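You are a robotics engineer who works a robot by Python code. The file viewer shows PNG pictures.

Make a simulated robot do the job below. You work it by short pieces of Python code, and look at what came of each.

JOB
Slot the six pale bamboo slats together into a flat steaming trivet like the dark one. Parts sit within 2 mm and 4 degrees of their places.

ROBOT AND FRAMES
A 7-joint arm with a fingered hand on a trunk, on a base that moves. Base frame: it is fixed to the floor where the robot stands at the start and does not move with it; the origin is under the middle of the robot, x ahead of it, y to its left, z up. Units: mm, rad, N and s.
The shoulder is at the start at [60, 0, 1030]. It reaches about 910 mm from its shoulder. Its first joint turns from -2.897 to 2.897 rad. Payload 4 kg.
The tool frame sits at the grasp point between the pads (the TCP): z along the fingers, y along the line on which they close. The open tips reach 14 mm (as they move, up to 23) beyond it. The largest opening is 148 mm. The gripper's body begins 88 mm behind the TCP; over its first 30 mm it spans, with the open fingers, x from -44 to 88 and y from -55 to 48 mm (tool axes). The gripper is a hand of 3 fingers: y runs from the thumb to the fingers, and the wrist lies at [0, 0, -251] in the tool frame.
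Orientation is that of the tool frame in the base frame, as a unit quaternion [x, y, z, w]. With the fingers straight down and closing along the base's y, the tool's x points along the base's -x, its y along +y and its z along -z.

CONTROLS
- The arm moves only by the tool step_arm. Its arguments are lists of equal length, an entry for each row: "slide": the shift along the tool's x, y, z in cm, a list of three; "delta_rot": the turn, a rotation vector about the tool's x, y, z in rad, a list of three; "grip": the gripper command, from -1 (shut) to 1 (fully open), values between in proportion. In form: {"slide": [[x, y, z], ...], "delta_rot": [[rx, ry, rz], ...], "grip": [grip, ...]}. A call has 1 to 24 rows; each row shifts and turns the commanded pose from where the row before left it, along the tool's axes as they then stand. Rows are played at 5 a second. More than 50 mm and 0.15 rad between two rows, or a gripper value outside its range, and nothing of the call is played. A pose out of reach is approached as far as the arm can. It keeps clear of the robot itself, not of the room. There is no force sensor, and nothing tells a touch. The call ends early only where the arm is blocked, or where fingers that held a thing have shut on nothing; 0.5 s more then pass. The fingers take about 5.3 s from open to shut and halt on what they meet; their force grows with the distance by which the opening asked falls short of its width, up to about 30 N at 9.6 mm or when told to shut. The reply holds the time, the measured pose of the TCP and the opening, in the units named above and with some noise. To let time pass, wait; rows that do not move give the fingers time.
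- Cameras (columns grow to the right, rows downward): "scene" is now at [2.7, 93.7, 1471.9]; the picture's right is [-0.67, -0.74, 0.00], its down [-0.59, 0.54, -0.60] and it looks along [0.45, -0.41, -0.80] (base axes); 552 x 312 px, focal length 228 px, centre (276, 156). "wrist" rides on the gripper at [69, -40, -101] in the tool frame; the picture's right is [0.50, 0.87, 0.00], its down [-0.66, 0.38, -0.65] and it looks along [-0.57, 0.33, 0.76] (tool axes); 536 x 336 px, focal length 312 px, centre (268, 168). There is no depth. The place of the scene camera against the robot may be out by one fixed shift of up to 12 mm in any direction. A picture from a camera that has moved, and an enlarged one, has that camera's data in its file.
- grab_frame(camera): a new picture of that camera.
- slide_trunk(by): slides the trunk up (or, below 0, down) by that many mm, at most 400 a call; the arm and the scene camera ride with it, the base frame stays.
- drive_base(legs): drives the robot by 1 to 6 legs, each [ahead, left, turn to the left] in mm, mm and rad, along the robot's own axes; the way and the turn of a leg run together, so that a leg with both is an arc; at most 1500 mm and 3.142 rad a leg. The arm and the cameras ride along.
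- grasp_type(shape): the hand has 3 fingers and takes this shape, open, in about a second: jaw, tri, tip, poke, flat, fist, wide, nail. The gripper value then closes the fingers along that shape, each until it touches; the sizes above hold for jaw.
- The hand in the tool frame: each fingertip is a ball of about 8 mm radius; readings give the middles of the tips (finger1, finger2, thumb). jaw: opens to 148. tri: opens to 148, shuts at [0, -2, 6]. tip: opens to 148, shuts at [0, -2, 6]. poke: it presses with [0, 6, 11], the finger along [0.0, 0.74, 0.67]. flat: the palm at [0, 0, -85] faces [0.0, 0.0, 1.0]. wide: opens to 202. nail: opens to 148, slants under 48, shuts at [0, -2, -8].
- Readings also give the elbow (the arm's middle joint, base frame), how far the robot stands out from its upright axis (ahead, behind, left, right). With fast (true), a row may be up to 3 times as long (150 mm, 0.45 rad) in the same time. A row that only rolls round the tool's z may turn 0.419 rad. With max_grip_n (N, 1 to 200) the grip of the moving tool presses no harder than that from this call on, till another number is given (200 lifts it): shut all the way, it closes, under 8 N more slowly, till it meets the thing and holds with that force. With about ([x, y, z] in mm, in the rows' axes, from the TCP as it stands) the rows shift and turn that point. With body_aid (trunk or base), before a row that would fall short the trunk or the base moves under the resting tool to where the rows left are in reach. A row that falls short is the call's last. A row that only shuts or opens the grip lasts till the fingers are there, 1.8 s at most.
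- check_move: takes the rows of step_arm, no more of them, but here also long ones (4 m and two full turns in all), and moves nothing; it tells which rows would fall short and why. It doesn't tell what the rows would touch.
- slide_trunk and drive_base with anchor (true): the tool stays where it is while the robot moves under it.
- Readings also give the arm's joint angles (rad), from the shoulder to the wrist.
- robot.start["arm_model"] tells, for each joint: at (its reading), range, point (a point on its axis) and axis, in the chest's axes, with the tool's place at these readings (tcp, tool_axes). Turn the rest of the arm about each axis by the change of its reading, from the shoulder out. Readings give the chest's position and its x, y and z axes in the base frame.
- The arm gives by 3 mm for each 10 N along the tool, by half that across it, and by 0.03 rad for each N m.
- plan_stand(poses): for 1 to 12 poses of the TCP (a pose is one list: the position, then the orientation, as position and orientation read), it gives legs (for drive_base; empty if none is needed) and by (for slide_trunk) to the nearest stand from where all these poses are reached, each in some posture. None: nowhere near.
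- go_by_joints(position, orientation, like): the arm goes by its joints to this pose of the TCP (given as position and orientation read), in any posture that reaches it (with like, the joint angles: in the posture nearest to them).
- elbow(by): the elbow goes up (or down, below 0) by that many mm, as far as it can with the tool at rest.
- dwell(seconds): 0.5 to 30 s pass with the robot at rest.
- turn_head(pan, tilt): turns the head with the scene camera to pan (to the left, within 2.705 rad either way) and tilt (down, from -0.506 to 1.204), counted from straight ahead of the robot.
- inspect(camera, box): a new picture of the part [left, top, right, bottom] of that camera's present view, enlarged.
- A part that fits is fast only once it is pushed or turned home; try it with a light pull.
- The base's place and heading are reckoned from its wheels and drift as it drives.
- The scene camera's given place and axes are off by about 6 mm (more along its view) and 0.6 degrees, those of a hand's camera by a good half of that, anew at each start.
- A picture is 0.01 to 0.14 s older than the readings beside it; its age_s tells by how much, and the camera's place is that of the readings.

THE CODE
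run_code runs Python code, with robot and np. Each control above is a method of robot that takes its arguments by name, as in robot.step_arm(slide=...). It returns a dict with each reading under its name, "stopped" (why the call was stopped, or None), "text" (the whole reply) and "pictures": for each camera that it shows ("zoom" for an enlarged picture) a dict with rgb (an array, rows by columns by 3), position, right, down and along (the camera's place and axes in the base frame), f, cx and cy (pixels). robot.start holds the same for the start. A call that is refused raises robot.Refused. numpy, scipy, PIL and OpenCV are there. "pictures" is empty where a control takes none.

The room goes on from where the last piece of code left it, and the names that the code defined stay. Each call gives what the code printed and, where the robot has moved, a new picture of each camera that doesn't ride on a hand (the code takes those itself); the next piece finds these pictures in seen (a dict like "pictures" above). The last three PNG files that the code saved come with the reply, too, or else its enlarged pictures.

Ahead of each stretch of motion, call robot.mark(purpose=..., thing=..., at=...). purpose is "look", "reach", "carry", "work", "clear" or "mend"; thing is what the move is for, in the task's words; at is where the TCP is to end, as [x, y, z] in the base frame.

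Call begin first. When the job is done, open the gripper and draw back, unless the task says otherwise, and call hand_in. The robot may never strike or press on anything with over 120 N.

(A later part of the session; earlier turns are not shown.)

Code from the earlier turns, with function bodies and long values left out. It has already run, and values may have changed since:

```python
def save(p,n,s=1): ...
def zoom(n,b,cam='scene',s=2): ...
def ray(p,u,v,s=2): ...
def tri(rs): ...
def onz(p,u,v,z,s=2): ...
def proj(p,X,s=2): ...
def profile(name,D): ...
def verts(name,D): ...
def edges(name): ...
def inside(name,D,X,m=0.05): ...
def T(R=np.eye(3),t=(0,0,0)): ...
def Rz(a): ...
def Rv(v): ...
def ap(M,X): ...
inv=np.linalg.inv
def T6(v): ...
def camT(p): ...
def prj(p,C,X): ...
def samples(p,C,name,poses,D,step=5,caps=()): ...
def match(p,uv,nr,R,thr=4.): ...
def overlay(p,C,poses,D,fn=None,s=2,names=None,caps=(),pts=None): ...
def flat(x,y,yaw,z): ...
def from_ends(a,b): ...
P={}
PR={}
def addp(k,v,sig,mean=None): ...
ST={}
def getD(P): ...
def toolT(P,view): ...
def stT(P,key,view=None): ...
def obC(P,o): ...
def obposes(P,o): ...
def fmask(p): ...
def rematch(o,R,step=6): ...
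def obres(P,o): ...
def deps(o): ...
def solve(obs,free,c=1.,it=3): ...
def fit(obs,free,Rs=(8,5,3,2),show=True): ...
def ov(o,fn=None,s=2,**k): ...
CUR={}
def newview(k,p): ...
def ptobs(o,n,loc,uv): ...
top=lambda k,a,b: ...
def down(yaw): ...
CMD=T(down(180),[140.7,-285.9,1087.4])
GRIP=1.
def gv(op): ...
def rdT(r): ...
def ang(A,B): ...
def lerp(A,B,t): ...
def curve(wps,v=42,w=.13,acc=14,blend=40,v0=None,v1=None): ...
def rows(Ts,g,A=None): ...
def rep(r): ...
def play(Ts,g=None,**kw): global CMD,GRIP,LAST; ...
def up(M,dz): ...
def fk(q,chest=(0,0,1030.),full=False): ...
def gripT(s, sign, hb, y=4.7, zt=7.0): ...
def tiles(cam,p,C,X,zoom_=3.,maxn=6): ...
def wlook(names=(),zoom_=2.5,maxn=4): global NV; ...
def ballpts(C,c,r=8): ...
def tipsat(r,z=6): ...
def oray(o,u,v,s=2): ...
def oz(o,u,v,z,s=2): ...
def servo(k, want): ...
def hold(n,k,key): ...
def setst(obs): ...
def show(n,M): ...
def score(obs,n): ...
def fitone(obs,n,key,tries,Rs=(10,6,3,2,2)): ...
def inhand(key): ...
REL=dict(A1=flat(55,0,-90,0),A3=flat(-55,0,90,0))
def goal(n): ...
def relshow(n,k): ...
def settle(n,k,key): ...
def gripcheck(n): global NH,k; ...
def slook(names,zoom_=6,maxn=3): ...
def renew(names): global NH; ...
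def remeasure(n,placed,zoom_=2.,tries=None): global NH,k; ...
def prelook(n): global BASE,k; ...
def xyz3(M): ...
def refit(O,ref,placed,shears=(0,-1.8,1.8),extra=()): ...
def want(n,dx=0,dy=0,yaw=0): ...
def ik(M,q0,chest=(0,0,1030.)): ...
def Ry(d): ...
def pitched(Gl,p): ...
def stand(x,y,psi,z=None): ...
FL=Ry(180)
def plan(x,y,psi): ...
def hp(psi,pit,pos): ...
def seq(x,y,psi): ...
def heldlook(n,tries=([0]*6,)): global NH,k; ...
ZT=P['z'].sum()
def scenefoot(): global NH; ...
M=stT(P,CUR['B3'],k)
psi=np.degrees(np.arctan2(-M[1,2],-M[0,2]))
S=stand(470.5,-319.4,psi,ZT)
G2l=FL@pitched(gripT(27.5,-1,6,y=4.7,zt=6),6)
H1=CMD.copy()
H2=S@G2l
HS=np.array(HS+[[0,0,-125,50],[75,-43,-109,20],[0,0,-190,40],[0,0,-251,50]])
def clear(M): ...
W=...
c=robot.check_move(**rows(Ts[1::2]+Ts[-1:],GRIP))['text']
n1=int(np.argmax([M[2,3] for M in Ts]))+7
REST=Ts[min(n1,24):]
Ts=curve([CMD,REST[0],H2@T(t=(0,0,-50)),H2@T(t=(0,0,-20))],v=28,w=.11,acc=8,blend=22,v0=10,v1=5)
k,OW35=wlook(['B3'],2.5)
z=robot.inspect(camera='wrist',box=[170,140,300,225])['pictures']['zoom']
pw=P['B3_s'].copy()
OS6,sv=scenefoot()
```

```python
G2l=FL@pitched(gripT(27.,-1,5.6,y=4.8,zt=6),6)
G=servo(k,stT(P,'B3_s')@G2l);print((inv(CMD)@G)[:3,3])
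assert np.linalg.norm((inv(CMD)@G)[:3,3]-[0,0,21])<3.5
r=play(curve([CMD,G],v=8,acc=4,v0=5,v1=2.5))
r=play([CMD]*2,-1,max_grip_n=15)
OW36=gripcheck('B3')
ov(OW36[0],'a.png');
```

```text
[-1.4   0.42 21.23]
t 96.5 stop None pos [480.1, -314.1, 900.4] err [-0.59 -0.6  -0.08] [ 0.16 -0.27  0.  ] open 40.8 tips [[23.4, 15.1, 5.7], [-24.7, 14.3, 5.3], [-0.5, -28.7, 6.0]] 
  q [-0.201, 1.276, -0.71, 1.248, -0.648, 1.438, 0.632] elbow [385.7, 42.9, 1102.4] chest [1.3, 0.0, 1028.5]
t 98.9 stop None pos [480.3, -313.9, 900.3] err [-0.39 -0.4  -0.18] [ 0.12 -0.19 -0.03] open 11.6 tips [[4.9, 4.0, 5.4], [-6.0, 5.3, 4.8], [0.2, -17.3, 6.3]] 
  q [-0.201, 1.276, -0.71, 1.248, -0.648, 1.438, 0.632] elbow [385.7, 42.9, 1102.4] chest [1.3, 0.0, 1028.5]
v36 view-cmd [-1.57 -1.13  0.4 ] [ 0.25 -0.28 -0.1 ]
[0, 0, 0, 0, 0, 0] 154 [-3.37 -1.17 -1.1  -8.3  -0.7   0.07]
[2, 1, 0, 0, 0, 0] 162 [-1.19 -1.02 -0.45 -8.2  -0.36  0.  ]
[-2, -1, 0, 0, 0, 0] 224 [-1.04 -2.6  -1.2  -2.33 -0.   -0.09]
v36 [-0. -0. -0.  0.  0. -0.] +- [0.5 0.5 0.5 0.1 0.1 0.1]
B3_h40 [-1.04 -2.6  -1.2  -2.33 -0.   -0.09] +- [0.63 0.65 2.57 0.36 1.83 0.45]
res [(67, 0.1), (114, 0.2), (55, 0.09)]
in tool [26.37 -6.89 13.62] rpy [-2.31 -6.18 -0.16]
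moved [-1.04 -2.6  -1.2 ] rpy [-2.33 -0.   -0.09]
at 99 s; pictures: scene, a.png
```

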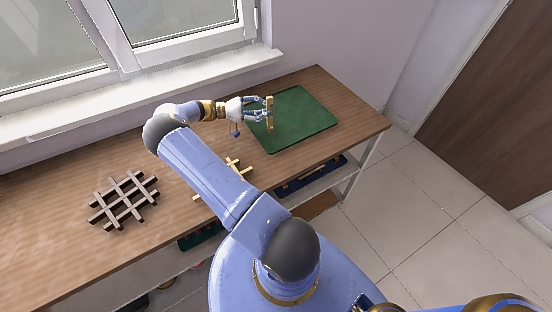

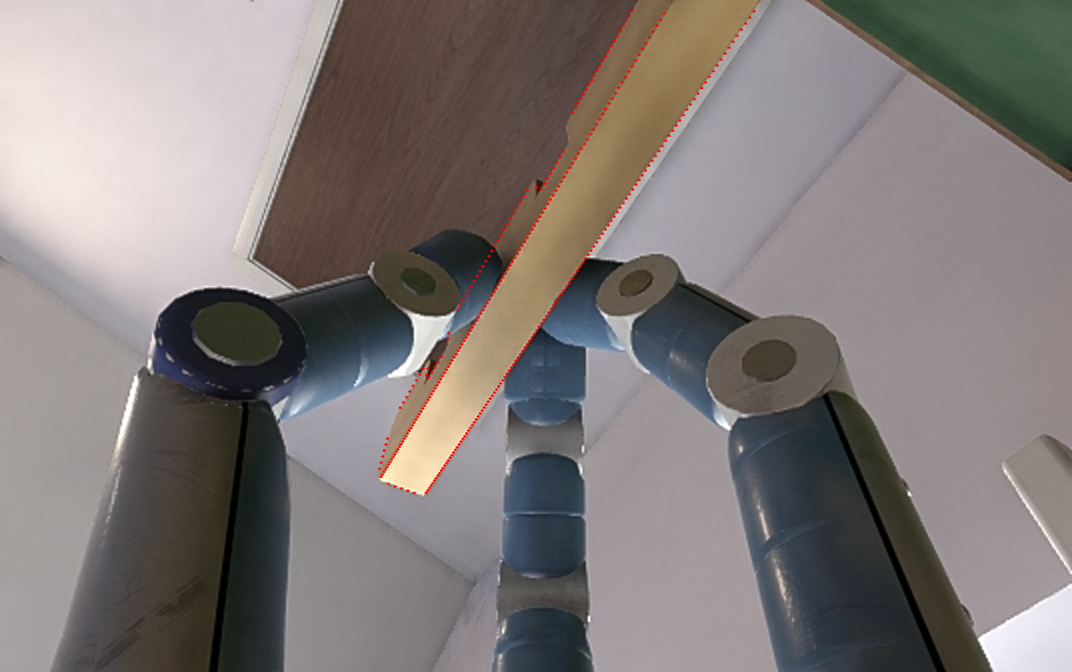

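```python
Gp=want('B3',dx=-.8);print(Gp, (stT(P,CUR['B2'])@REL['B3'])[:3,:3])
assert np.linalg.norm(Gp[:3,3]-[342,-61,802])<5
W=[CMD,up(CMD,45),hp(psi+10,-22,[415,-200,930]),up(Gp,72),up(Gp,34)]
Ts=curve(W,v=34,w=.11,acc=9,blend=30,v0=5,v1=5)
Vh=ap(inhand(CUR['B3']),verts('B3',getD(P)))
print(len(Ts),[int(ap(M,Vh)[:,2].min()) for M in Ts],[int(clear(M)[1]) for M in Ts])
c=robot.check_move(**rows(Ts[1::2]+Ts[-1:]+[Gp],GRIP))['text'];print(c)
assert c.startswith('every') and min(ap(M,Vh)[:,2].min() for M in Ts[3:])>810
robot.mark(purpose='carry',thing='last short bamboo slat, notches down',at=Gp[:3,3].round().tolist())
r=play(Ts)
PL=['B2','A1','A3','B1','A2']
OW37=remeasure('B3',PL,tries=[[0]*6,[1.5,0,1.5,0,0,0],[-1,0,1.5,0,0,0],[0,1,2,0,-1.5,0]])
ov(OW37[1],'a.png');ov(OW37[0],'b.png');
```

```text
[[  0.16   0.99  -0.02 343.11]
 [  0.98  -0.16   0.11 -62.21]
 [  0.11  -0.04  -0.99 801.01]
 [  0.     0.     0.     1.  ]] [[ 0.16  0.99 -0.  ]
 [ 0.99 -0.16 -0.  ]
 [-0.    0.   -1.  ]]
21 [790, 803, 824, 826, 825, 825, 826, 829, 832, 837, 842, 849, 854, 854, 853, 852, 851, 847, 831, 817, 812] [821, 835, 859, 875, 887, 899, 904, 906, 906, 906, 906, 906, 905, 898, 889, 880, 871, 856, 836, 822, 817]
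every row is in reach
fingertips at the last pose, as now bent (base frame): [[348.0, -57.0, 796.0], [346.0, -68.0, 795.0], [325.0, -58.0, 795.0]]
t 103.6 stop None pos [342.5, -60.9, 833.4] err [-0.61  1.31 -1.61] [ 0.13 -0.21 -0.12] open 11.6 tips [[4.9, 4.0, 5.4], [-5.7, 6.0, 4.3], [0.2, -17.3, 6.3]] 
  q [0.009, 0.246, -0.318, 2.405, 0.328, 0.583, -0.438] elbow [176.1, -10.3, 1348.7] chest [1.2, 0.0, 1028.3]
v37 view-cmd [ 0.24 -1.78 -2.17] [ 0.16 -0.25 -0.16]
[0, 0, 0, 0, 0, 0] 557 [-0.56  0.29  0.41 -0.35 -0.39  0.12]
[1.5, 0, 1.5, 0, 0, 0] 557 [-0.57  0.3   0.42 -0.35 -0.39  0.12]
[-1, 0, 1.5, 0, 0, 0] 557 [-0.56  0.29  0.41 -0.35 -0.39  0.12]
[0, 1, 2, 0, -1.5, 0] 557 [-0.56  0.3   0.42 -0.35 -0.39  0.12]
v37 [ 0.15 -0.02 -0.66  0.03  0.01 -0.  ] +- [0.49 0.49 0.16 0.08 0.07 0.1 ]
B2_41 [394.31 -42.96  81.  ] +- [0.5  0.5  0.12]
A1_41 [403.24  11.29  -7.95] +- [0.58 0.5  0.13]
A3_41 [385.89 -97.19 172.07] +- [0.52 0.51 0.18]
B1_41 [448.78 -50.64  81.01] +- [0.51 0.53 0.15]
A2_41 [394.21 -42.75 171.67] +- [0.5  0.5  0.11]
B3_h41 [-0.57  0.3   0.42 -0.35 -0.39  0.12] +- [0.34 0.11 0.37 0.19 0.32 0.1 ]
res [(411, 0.12), (467, 0.12), (664, 0.09), (367, 0.14), (601, 0.1)]
in tool [25.76 -6.58 13.96] rpy [-2.67 -6.57 -0.02]
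B3 vs place [ -1.49   1.11 -32.16] rpy [-0.54 -0.19  0.23]
A1 vs place [ 0.33 -0.02  0.  ] rpy [0.   0.   1.06]
A3 vs place [-0.16 -0.12  0.  ] rpy [0.   0.   1.07]
B1 vs place [0.93 0.01 0.  ] rpy [0.   0.   0.02]
A2 vs place [ 0.13 -0.19  0.  ] rpy [0.   0.   0.67]
at 104 s; pictures: scene, a.png, b.png
```

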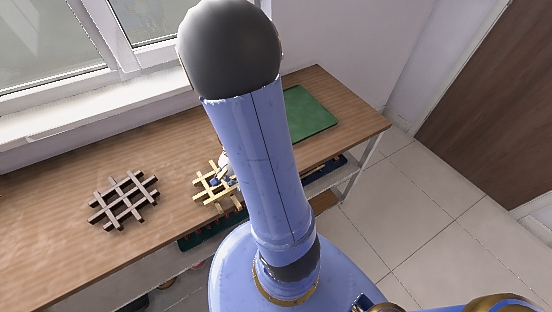

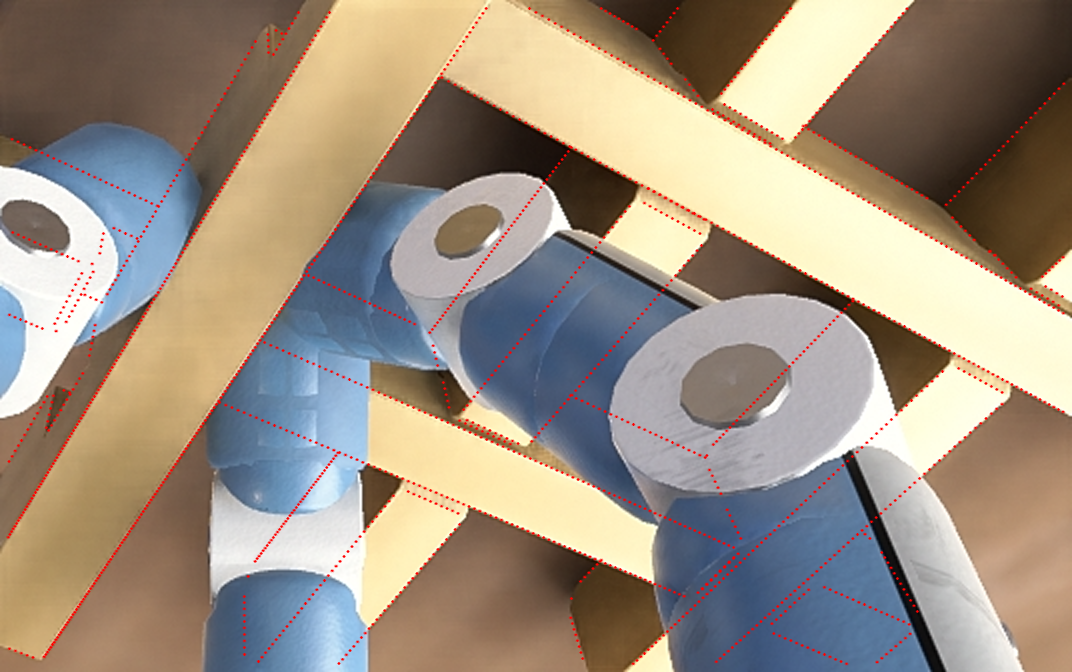

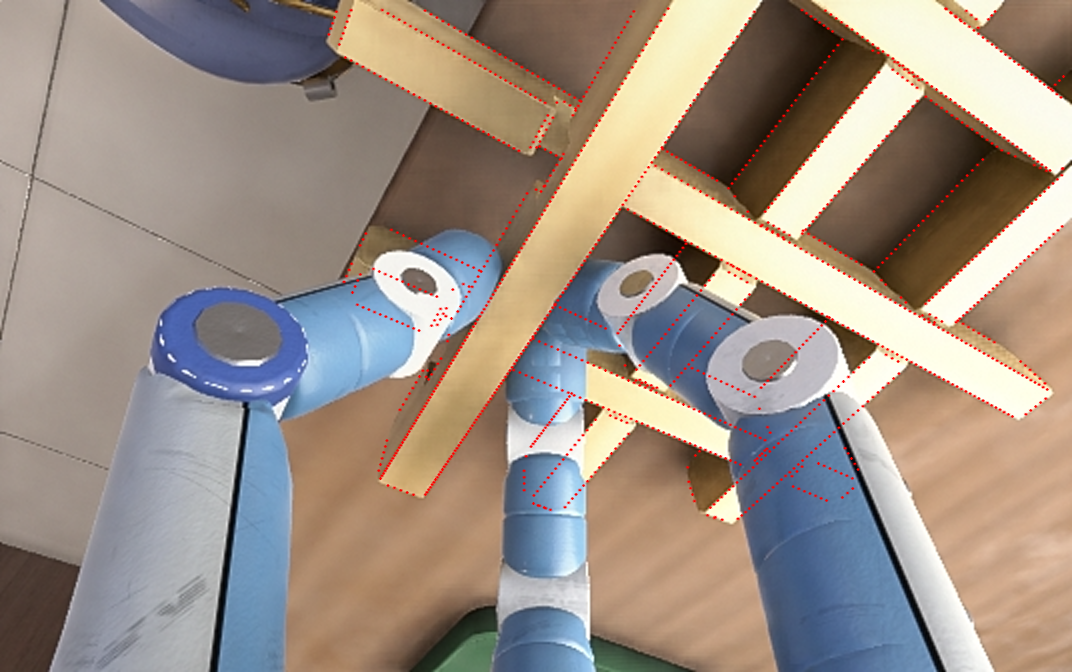

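```python
Gp=servo(k,want('B3',-.7));print(Gp[:3,3]-CMD[:3,3])
r=play([up(Gp,h) for h in(29,24,18.5,14.5)])
OW38=remeasure('B3',PL,tries=[[0]*6])
ov(OW38[0],'a.png');
```

```text
[ -0.76   0.91 -32.32]
t 104.6 stop None pos [342.8, -61.4, 815.4] err [ 0.45 -0.1  -1.79] [ 0.06 -0.26 -0.01] open 11.6 tips [[4.9, 4.0, 5.4], [-6.5, 4.6, 4.7], [0.2, -17.3, 6.3]] 
  q [0.038, 0.302, -0.29, 2.407, 0.377, 0.539, -0.496] elbow [193.4, -16.0, 1340.8] chest [1.4, 0.0, 1028.3]
v38 view-cmd [-0.52 -0.98 -2.23] [ 0.15 -0.32  0.07]
[0, 0, 0, 0, 0, 0] 389 [ 0.47  0.05 -0.01 -0.17 -0.46  0.2 ]
v38 [ 0.03  0.03 -0.53  0.02  0.03  0.  ] +- [0.49 0.49 0.14 0.08 0.06 0.1 ]
B2_42 [393.39 -42.21  80.96] +- [0.5  0.5  0.12]
A1_42 [402.76  11.98  -8.01] +- [3.89 0.74 0.14]
A3_42 [384.7  -96.44 171.95] +- [0.54 0.51 0.24]
B1_42 [447.89 -49.98  81.  ] +- [0.51 0.53 0.15]
A2_42 [393.26 -42.01 171.61] +- [0.49 0.5  0.1 ]
B3_h42 [ 0.47  0.05 -0.01 -0.17 -0.46  0.2 ] +- [0.32 0.11 0.43 0.22 0.39 0.12]
res [(440, 0.13), (371, 0.16), (516, 0.09), (421, 0.11), (203, 0.11)]
in tool [26.22 -6.53 14.01] rpy [-2.87 -7.02  0.21]
B3 vs place [ -0.32   0.14 -14.3 ] rpy [-0.26 -0.44 -0.06]
A1 vs place [ 0.74 -0.01  0.  ] rpy [0.   0.   1.03]
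A3 vs place [ 0.06 -0.08  0.  ] rpy [0.   0.   0.99]
B1 vs place [ 0.89 -0.04  0.  ] rpy [0.   0.   0.04]
A2 vs place [ 0.17 -0.18  0.  ] rpy [0.   0.   0.65]
at 105 s; pictures: scene, a.png
```

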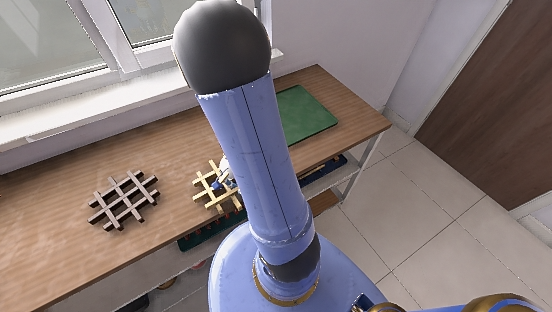

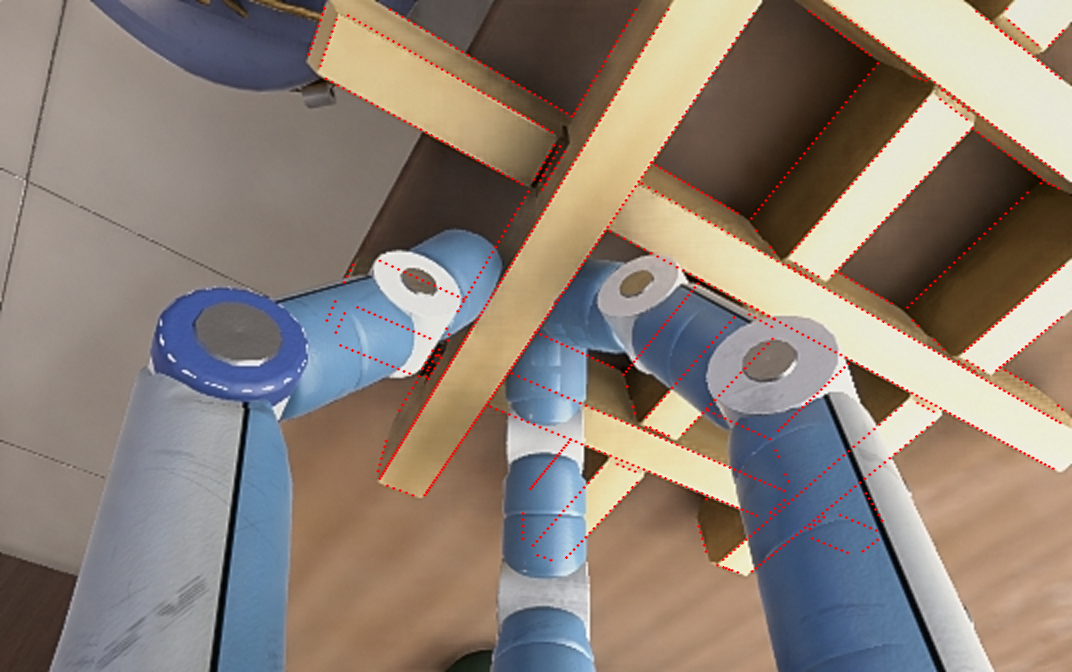

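```python
u=stT(P,CUR['B2'])[:3,0]
Gp=T(t=-.2*u+[0,0,-14.3])@CMD
r=play([up(Gp,h) for h in(12.5,10.8,9,7,4.8,2.8)])
OW39=remeasure('B3',PL,tries=[[0]*6,[0,0,0,0,2,0]])
ov(OW39[0],'a.png');
```

```text
t 106.2 stop None pos [341.9, -61.5, 806.3] err [-0.42 -0.    0.61] [ 0.05 -0.42 -0.02] open 11.7 tips [[4.9, 4.0, 5.4], [-4.9, 3.4, 3.8], [0.2, -17.3, 6.3]] 
  q [0.052, 0.33, -0.274, 2.412, 0.405, 0.504, -0.522] elbow [202.9, -16.8, 1335.7] chest [1.0, 0.2, 1028.4]
v39 view-cmd [ 0.17 -1.03  0.59] [ 0.07 -0.4   0.08]
[0, 0, 0, 0, 0, 0] 463 [-0.88 -0.14 -0.   -0.11  0.75 -0.34]
[0, 0, 0, 0, 2, 0] 463 [-0.88 -0.14 -0.   -0.11  0.75 -0.34]
v39 [-0.02 -0.02  0.14 -0.   -0.01 -0.  ] +- [0.49 0.49 0.15 0.08 0.06 0.1 ]
B2_43 [394.07 -42.16  81.02] +- [0.5  0.5  0.12]
A1_43 [402.23  12.28  -8.35] +- [0.9  0.51 0.15]
A3_43 [385.56 -96.56 171.63] +- [0.5  0.51 0.18]
B1_43 [448.51 -50.15  81.1 ] +- [0.52 0.53 0.16]
A2_43 [393.93 -42.15 171.61] +- [0.49 0.5  0.11]
B3_h43 [-0.94 -0.13  0.02 -0.12  0.78 -0.34] +- [0.49 0.11 0.43 0.19 0.39 0.11]
res [(420, 0.1), (335, 0.14), (533, 0.09), (373, 0.13), (209, 0.12)]
in tool [25.28 -6.66 13.92] rpy [-2.94 -6.26 -0.18]
B3 vs place [-1.5  -0.02 -4.87] rpy [-0.48  0.23 -0.36]
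A1 vs place [-0.44  0.05  0.  ] rpy [0.   0.   0.64]
A3 vs place [-0.09  0.07  0.  ] rpy [0.   0.   0.62]
B1 vs place [ 0.61 -0.02  0.  ] rpy [0.   0.   0.09]
A2 vs place [0.14 0.01 0.  ] rpy [0.  0.  0.6]
at 106 s; pictures: scene, a.png
```

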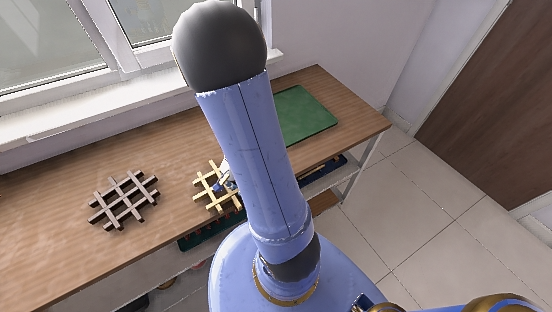

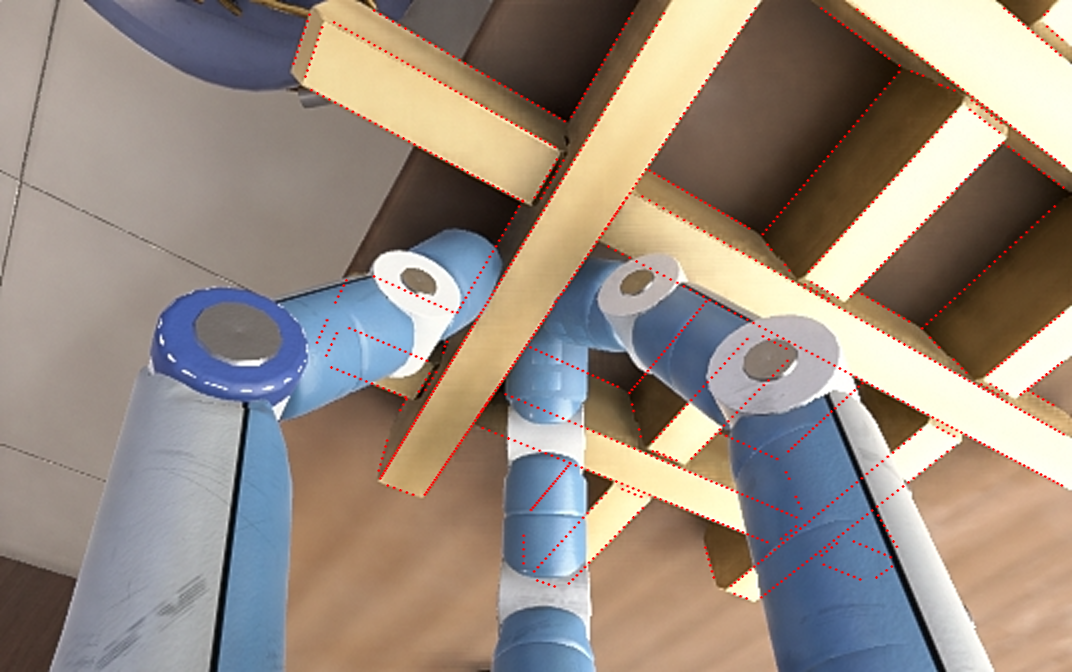

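```python
robot.mark(purpose='clear',thing='last short bamboo slat',at=up(CMD,17)[:3,3].round().tolist())
C1=CMD@T(t=(0,.3,0))
r=play([CMD,CMD,up(C1,1.5),up(C1,4),up(C1,9),up(C1,18)],gv(19.5))
OW40=remeasure('B3',PL,tries=[[.8,0,20.5,0,0,0],[.8,0,16,0,0,0],[.8,0,18.5,0,0,0],[.8,0,13,0,0,0]])
ov(OW40[0],'a.png');
```

```text
t 108.5 stop None pos [342.1, -60.9, 822.5] err [-0.52  0.64 -1.17] [ 0.14 -0.35 -0.01] open 14.3 tips [[10.5, 6.1, 4.6], [-10.4, 6.6, 5.1], [-0.4, -15.3, 5.2]] 
  q [0.028, 0.279, -0.298, 2.407, 0.358, 0.559, -0.476] elbow [184.4, -12.9, 1343.8] chest [1.3, 0.0, 1028.3]
v40 view-cmd [-0.58  0.14 -0.8 ] [ 0.15 -0.34  0.03]
[0.8, 0, 20.5, 0, 0, 0] 428 [-2.74  0.76 21.04  0.68 -0.44 -1.25]
[0.8, 0, 16, 0, 0, 0] 429 [-2.73  0.76 21.03  0.68 -0.44 -1.25]
[0.8, 0, 18.5, 0, 0, 0] 429 [-2.73  0.76 21.03  0.68 -0.44 -1.25]
[0.8, 0, 13, 0, 0, 0] 429 [-2.73  0.76 21.03  0.68 -0.44 -1.25]
v40 [ 0.    0.01  0.53 -0.01  0.06  0.  ] +- [0.49 0.49 0.15 0.07 0.06 0.1 ]
B2_44 [394.06 -43.53  82.62] +- [0.49 0.5  0.12]
A1_44 [401.09  10.86  -7.41] +- [1.31 0.52 0.12]
A3_44 [387.21 -98.15 172.58] +- [0.52 0.51 0.23]
B1_44 [448.53 -50.82  82.61] +- [0.51 0.53 0.16]
A2_44 [394.18 -43.63 172.7 ] +- [0.49 0.5  0.1 ]
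B3_h44 [-2.74  0.76 21.03  0.67 -0.44 -1.25] +- [0.51 0.12 0.53 0.2  0.49 0.12]
res [(432, 0.12), (378, 0.14), (590, 0.09), (589, 0.1), (250, 0.11)]
in tool [20.28 -4.81 34.46] rpy [-2.13 -6.76 -1.42]
B3 vs place [-0.07  0.07 -0.11] rpy [ 0.25 -0.07  0.03]
A1 vs place [-0.02 -0.15  0.  ] rpy [ 0.    0.   -0.03]
A3 vs place [-0.22  0.04  0.  ] rpy [ 0.    0.   -0.04]
B1 vs place [-0.23  0.05  0.  ] rpy [ 0.  0. -0.]
A2 vs place [-0.13  0.08  0.  ] rpy [0.   0.   0.08]
at 109 s; pictures: scene, a.png
```

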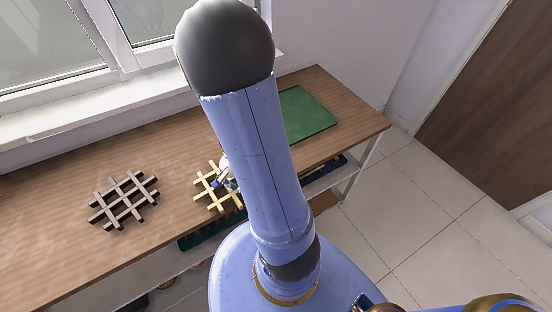

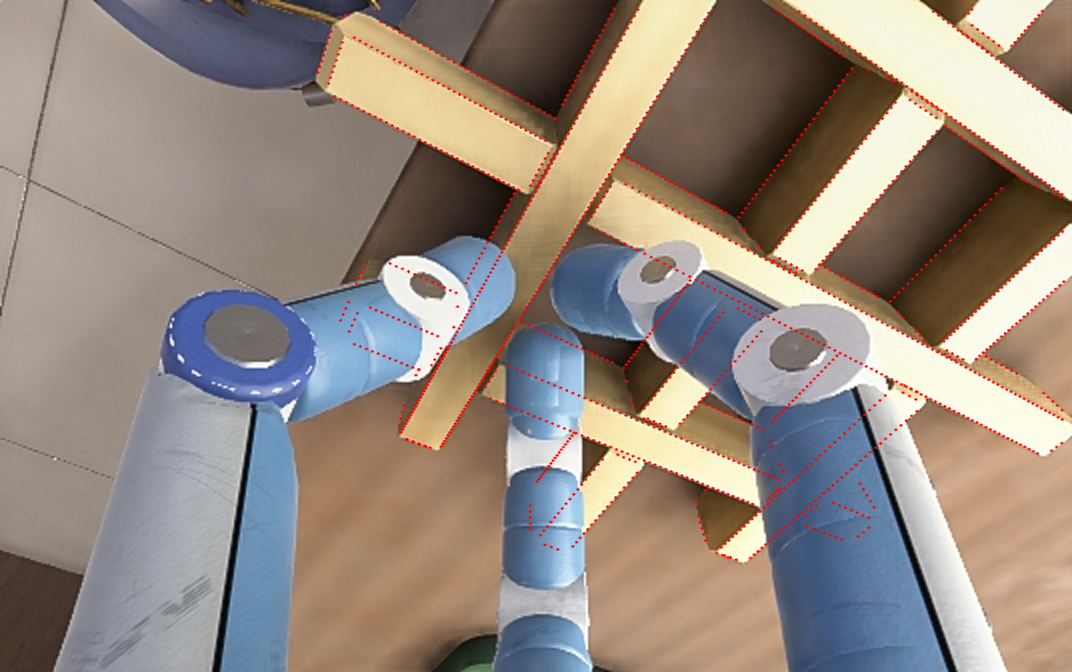

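```python
M3=stT(P,CUR['B3'],k)
E=T(down(81),[340,-330,970])
robot.mark(purpose='clear',thing='finished bamboo trivet',at=E[:3,3].tolist())
Ts=curve([CMD,up(CMD,70),E],v=24,acc=8,blend=50,v0=10,v1=4)
r=play(Ts,[GRIP]+[1.]*(len(Ts)-1))
poses={n:stT(P,CUR[n],k) for n in PL};poses['B3']=M3
for n,M in poses.items():
    key=n+'_f';ST[key]=('free',M);addp(key,np.zeros(6),[4,4,4,3,3,3]);CUR[n]=key
OS7=slook(list(poses),6,4)
fit(OS7,[CUR[n] for n in poses],(6,3,2,2))
for n in poses:
    if n!='B2':relshow(n,k)
ov(OS7[0],'a.png');zoom('both',[75,140,270,250]);zoom('done',[180,150,268,220]);
```

```text
t 112.3 stop None pos [338.9, -330.1, 968.8] err [-1.1 -0.1 -1.2] [ 0.22 -0.26 -0.08] open 146.6 tips [[71.2, 42.0, 5.8], [-71.0, 41.0, 4.1], [0.1, -82.5, 6.3]] 
  q [0.419, 0.326, -0.552, 1.778, 0.197, 1.091, -0.881] elbow [179.5, -71.2, 1337.8] chest [1.2, 0.0, 1028.3]
B2_f [-0.02 -0.19  0.67 -0.25  0.    0.06] +- [0.25 0.89 1.45 0.43 0.8  0.49]
A1_f [-0.29 -0.05  1.62 -0.68  0.12 -0.02] +- [1.83 0.17 2.89 0.51 0.47 0.09]
A3_f [-0.08  0.02  0.92  0.06 -0.07  0.02] +- [1.77 0.6  2.8  0.51 0.49 0.15]
B1_f [-0.22 -1.04 -0.54 -0.21  0.22 -0.07] +- [0.29 1.28 1.85 0.58 1.13 0.78]
A2_f [ 0.05 -0.07  1.19 -0.07 -0.06  0.02] +- [1.72 0.37 2.79 0.38 0.49 0.09]
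B3_f [-0.42  0.46 -0.27 -0.33 -0.66  0.33] +- [0.31 1.65 3.07 0.47 1.74 0.94]
res [(861, 0.09), (605, 0.09), (460, 0.1)]
A1 vs place [-0.43 -0.19  0.96] rpy [-0.68  0.37 -0.11]
A3 vs place [-0.04  0.05  0.25] rpy [ 0.06 -0.31 -0.08]
B1 vs place [-0.49 -0.79 -1.45] rpy [ 0.04  0.22 -0.14]
A2 vs place [ 0.11 -0.01  0.52] rpy [-0.07 -0.31  0.04]
B3 vs place [-0.41  0.34  0.05] rpy [ 0.16 -0.74  0.43]
both 646.3 569.0 45.6
done 1017.6 507.8 26.7
at 112 s; pictures: scene, a.png, both.png, done.png
```

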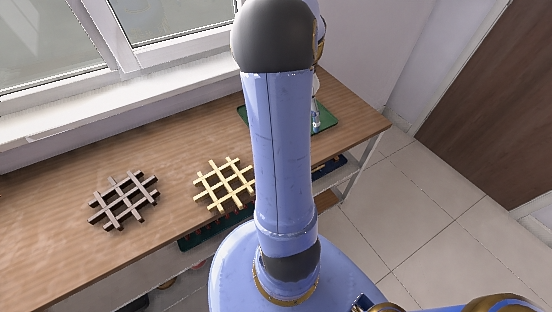

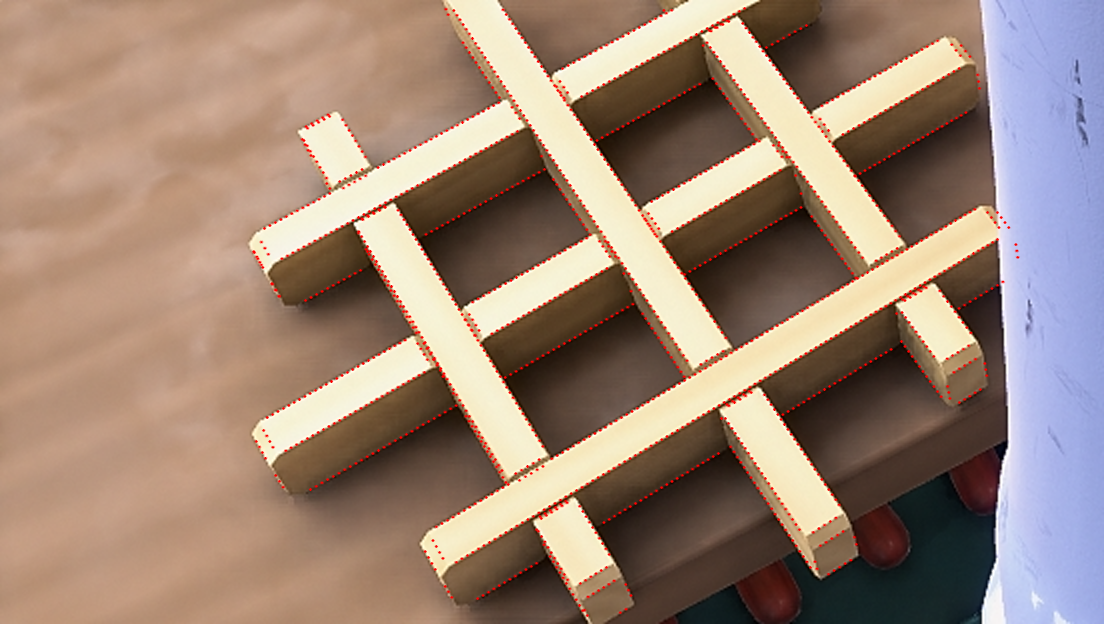

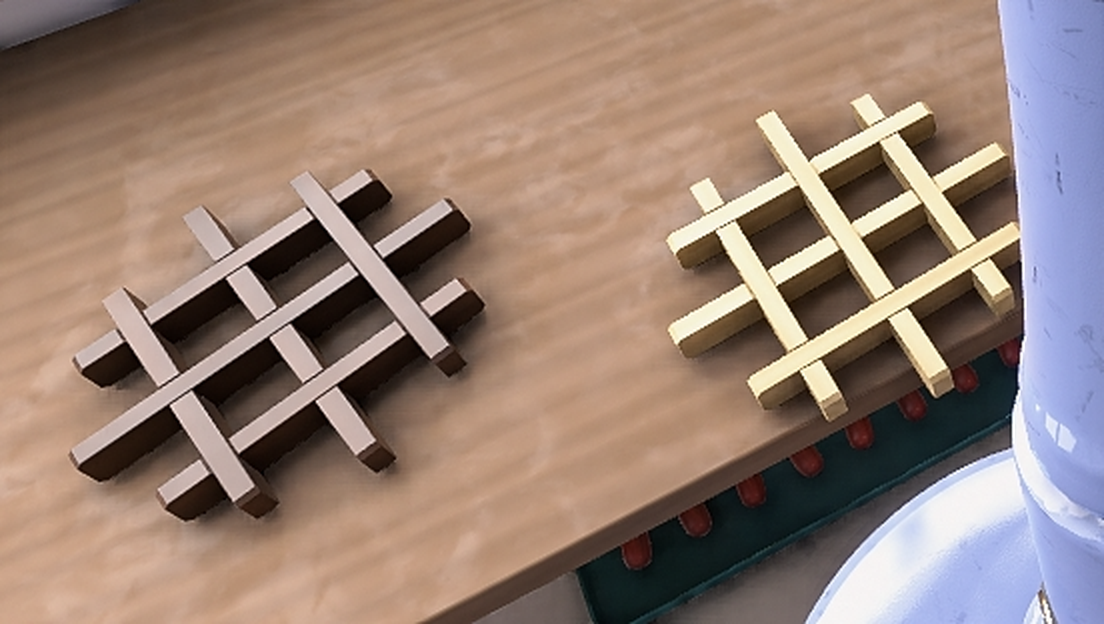

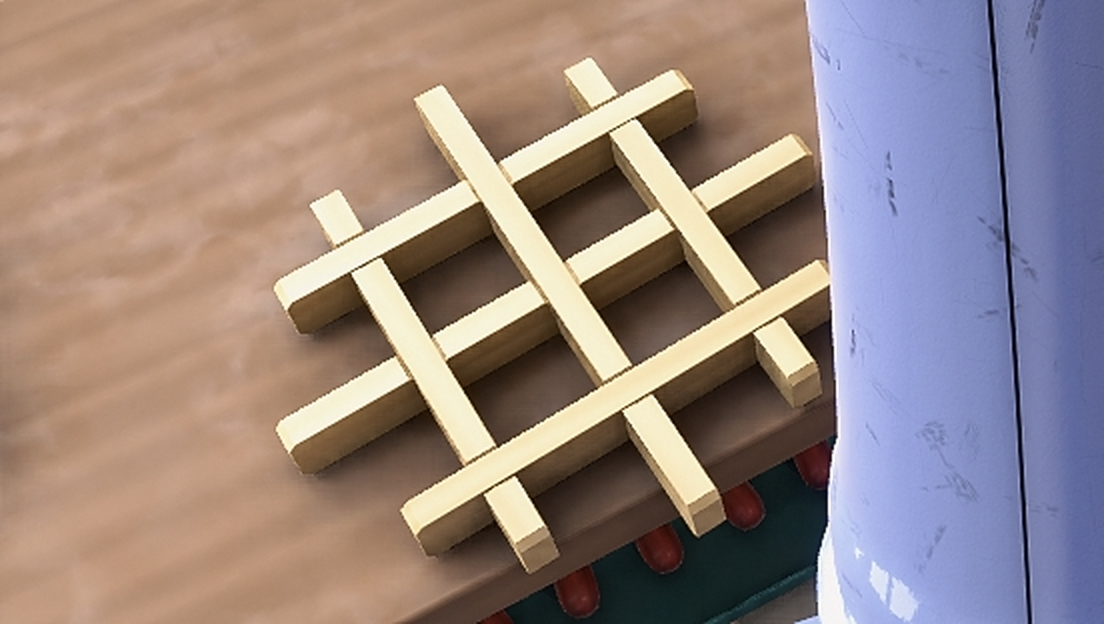

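```python
B=flat(*xyz3(stT(P,'B2_f')),P['z'][0]+P['D'][4]/2)
for n in poses:
    ST[n+'_f']=('free',B@REL.get(n,np.eye(4)));addp(n+'_f',np.zeros(6),[4,4,4,3,3,3])
OF=OS7+[dict(o,st=dict(CUR)) for o in OW40]
fit(OF,[k]+[CUR[n] for n in poses],(6,3,2,2),show=False)
for n in poses:
    if n!='B2':relshow(n,k)
print([round(float(np.median(abs(obres(P,o)))),2) for o in OF])
```

```text
A1 vs place [ 0.21 -0.2  -0.17] rpy [-0.14  0.09 -0.07]
A3 vs place [-0.3   0.18 -0.18] rpy [ 0.36 -0.12 -0.07]
B1 vs place [-0.31 -0.11 -0.31] rpy [ 0.01 -0.16  0.14]
A2 vs place [-0.2   0.09 -0.02] rpy [ 0.13 -0.15  0.03]
B3 vs place [-0.24  0.17 -0.04] rpy [0.28 0.01 0.03]
[0.11, 0.1, 0.1, 0.11, 0.13, 0.09, 0.09, 0.1]
at 112 s; pictures: none, as the robot has not moved
```

Request:
hand_in()

```text
Handed in.
```

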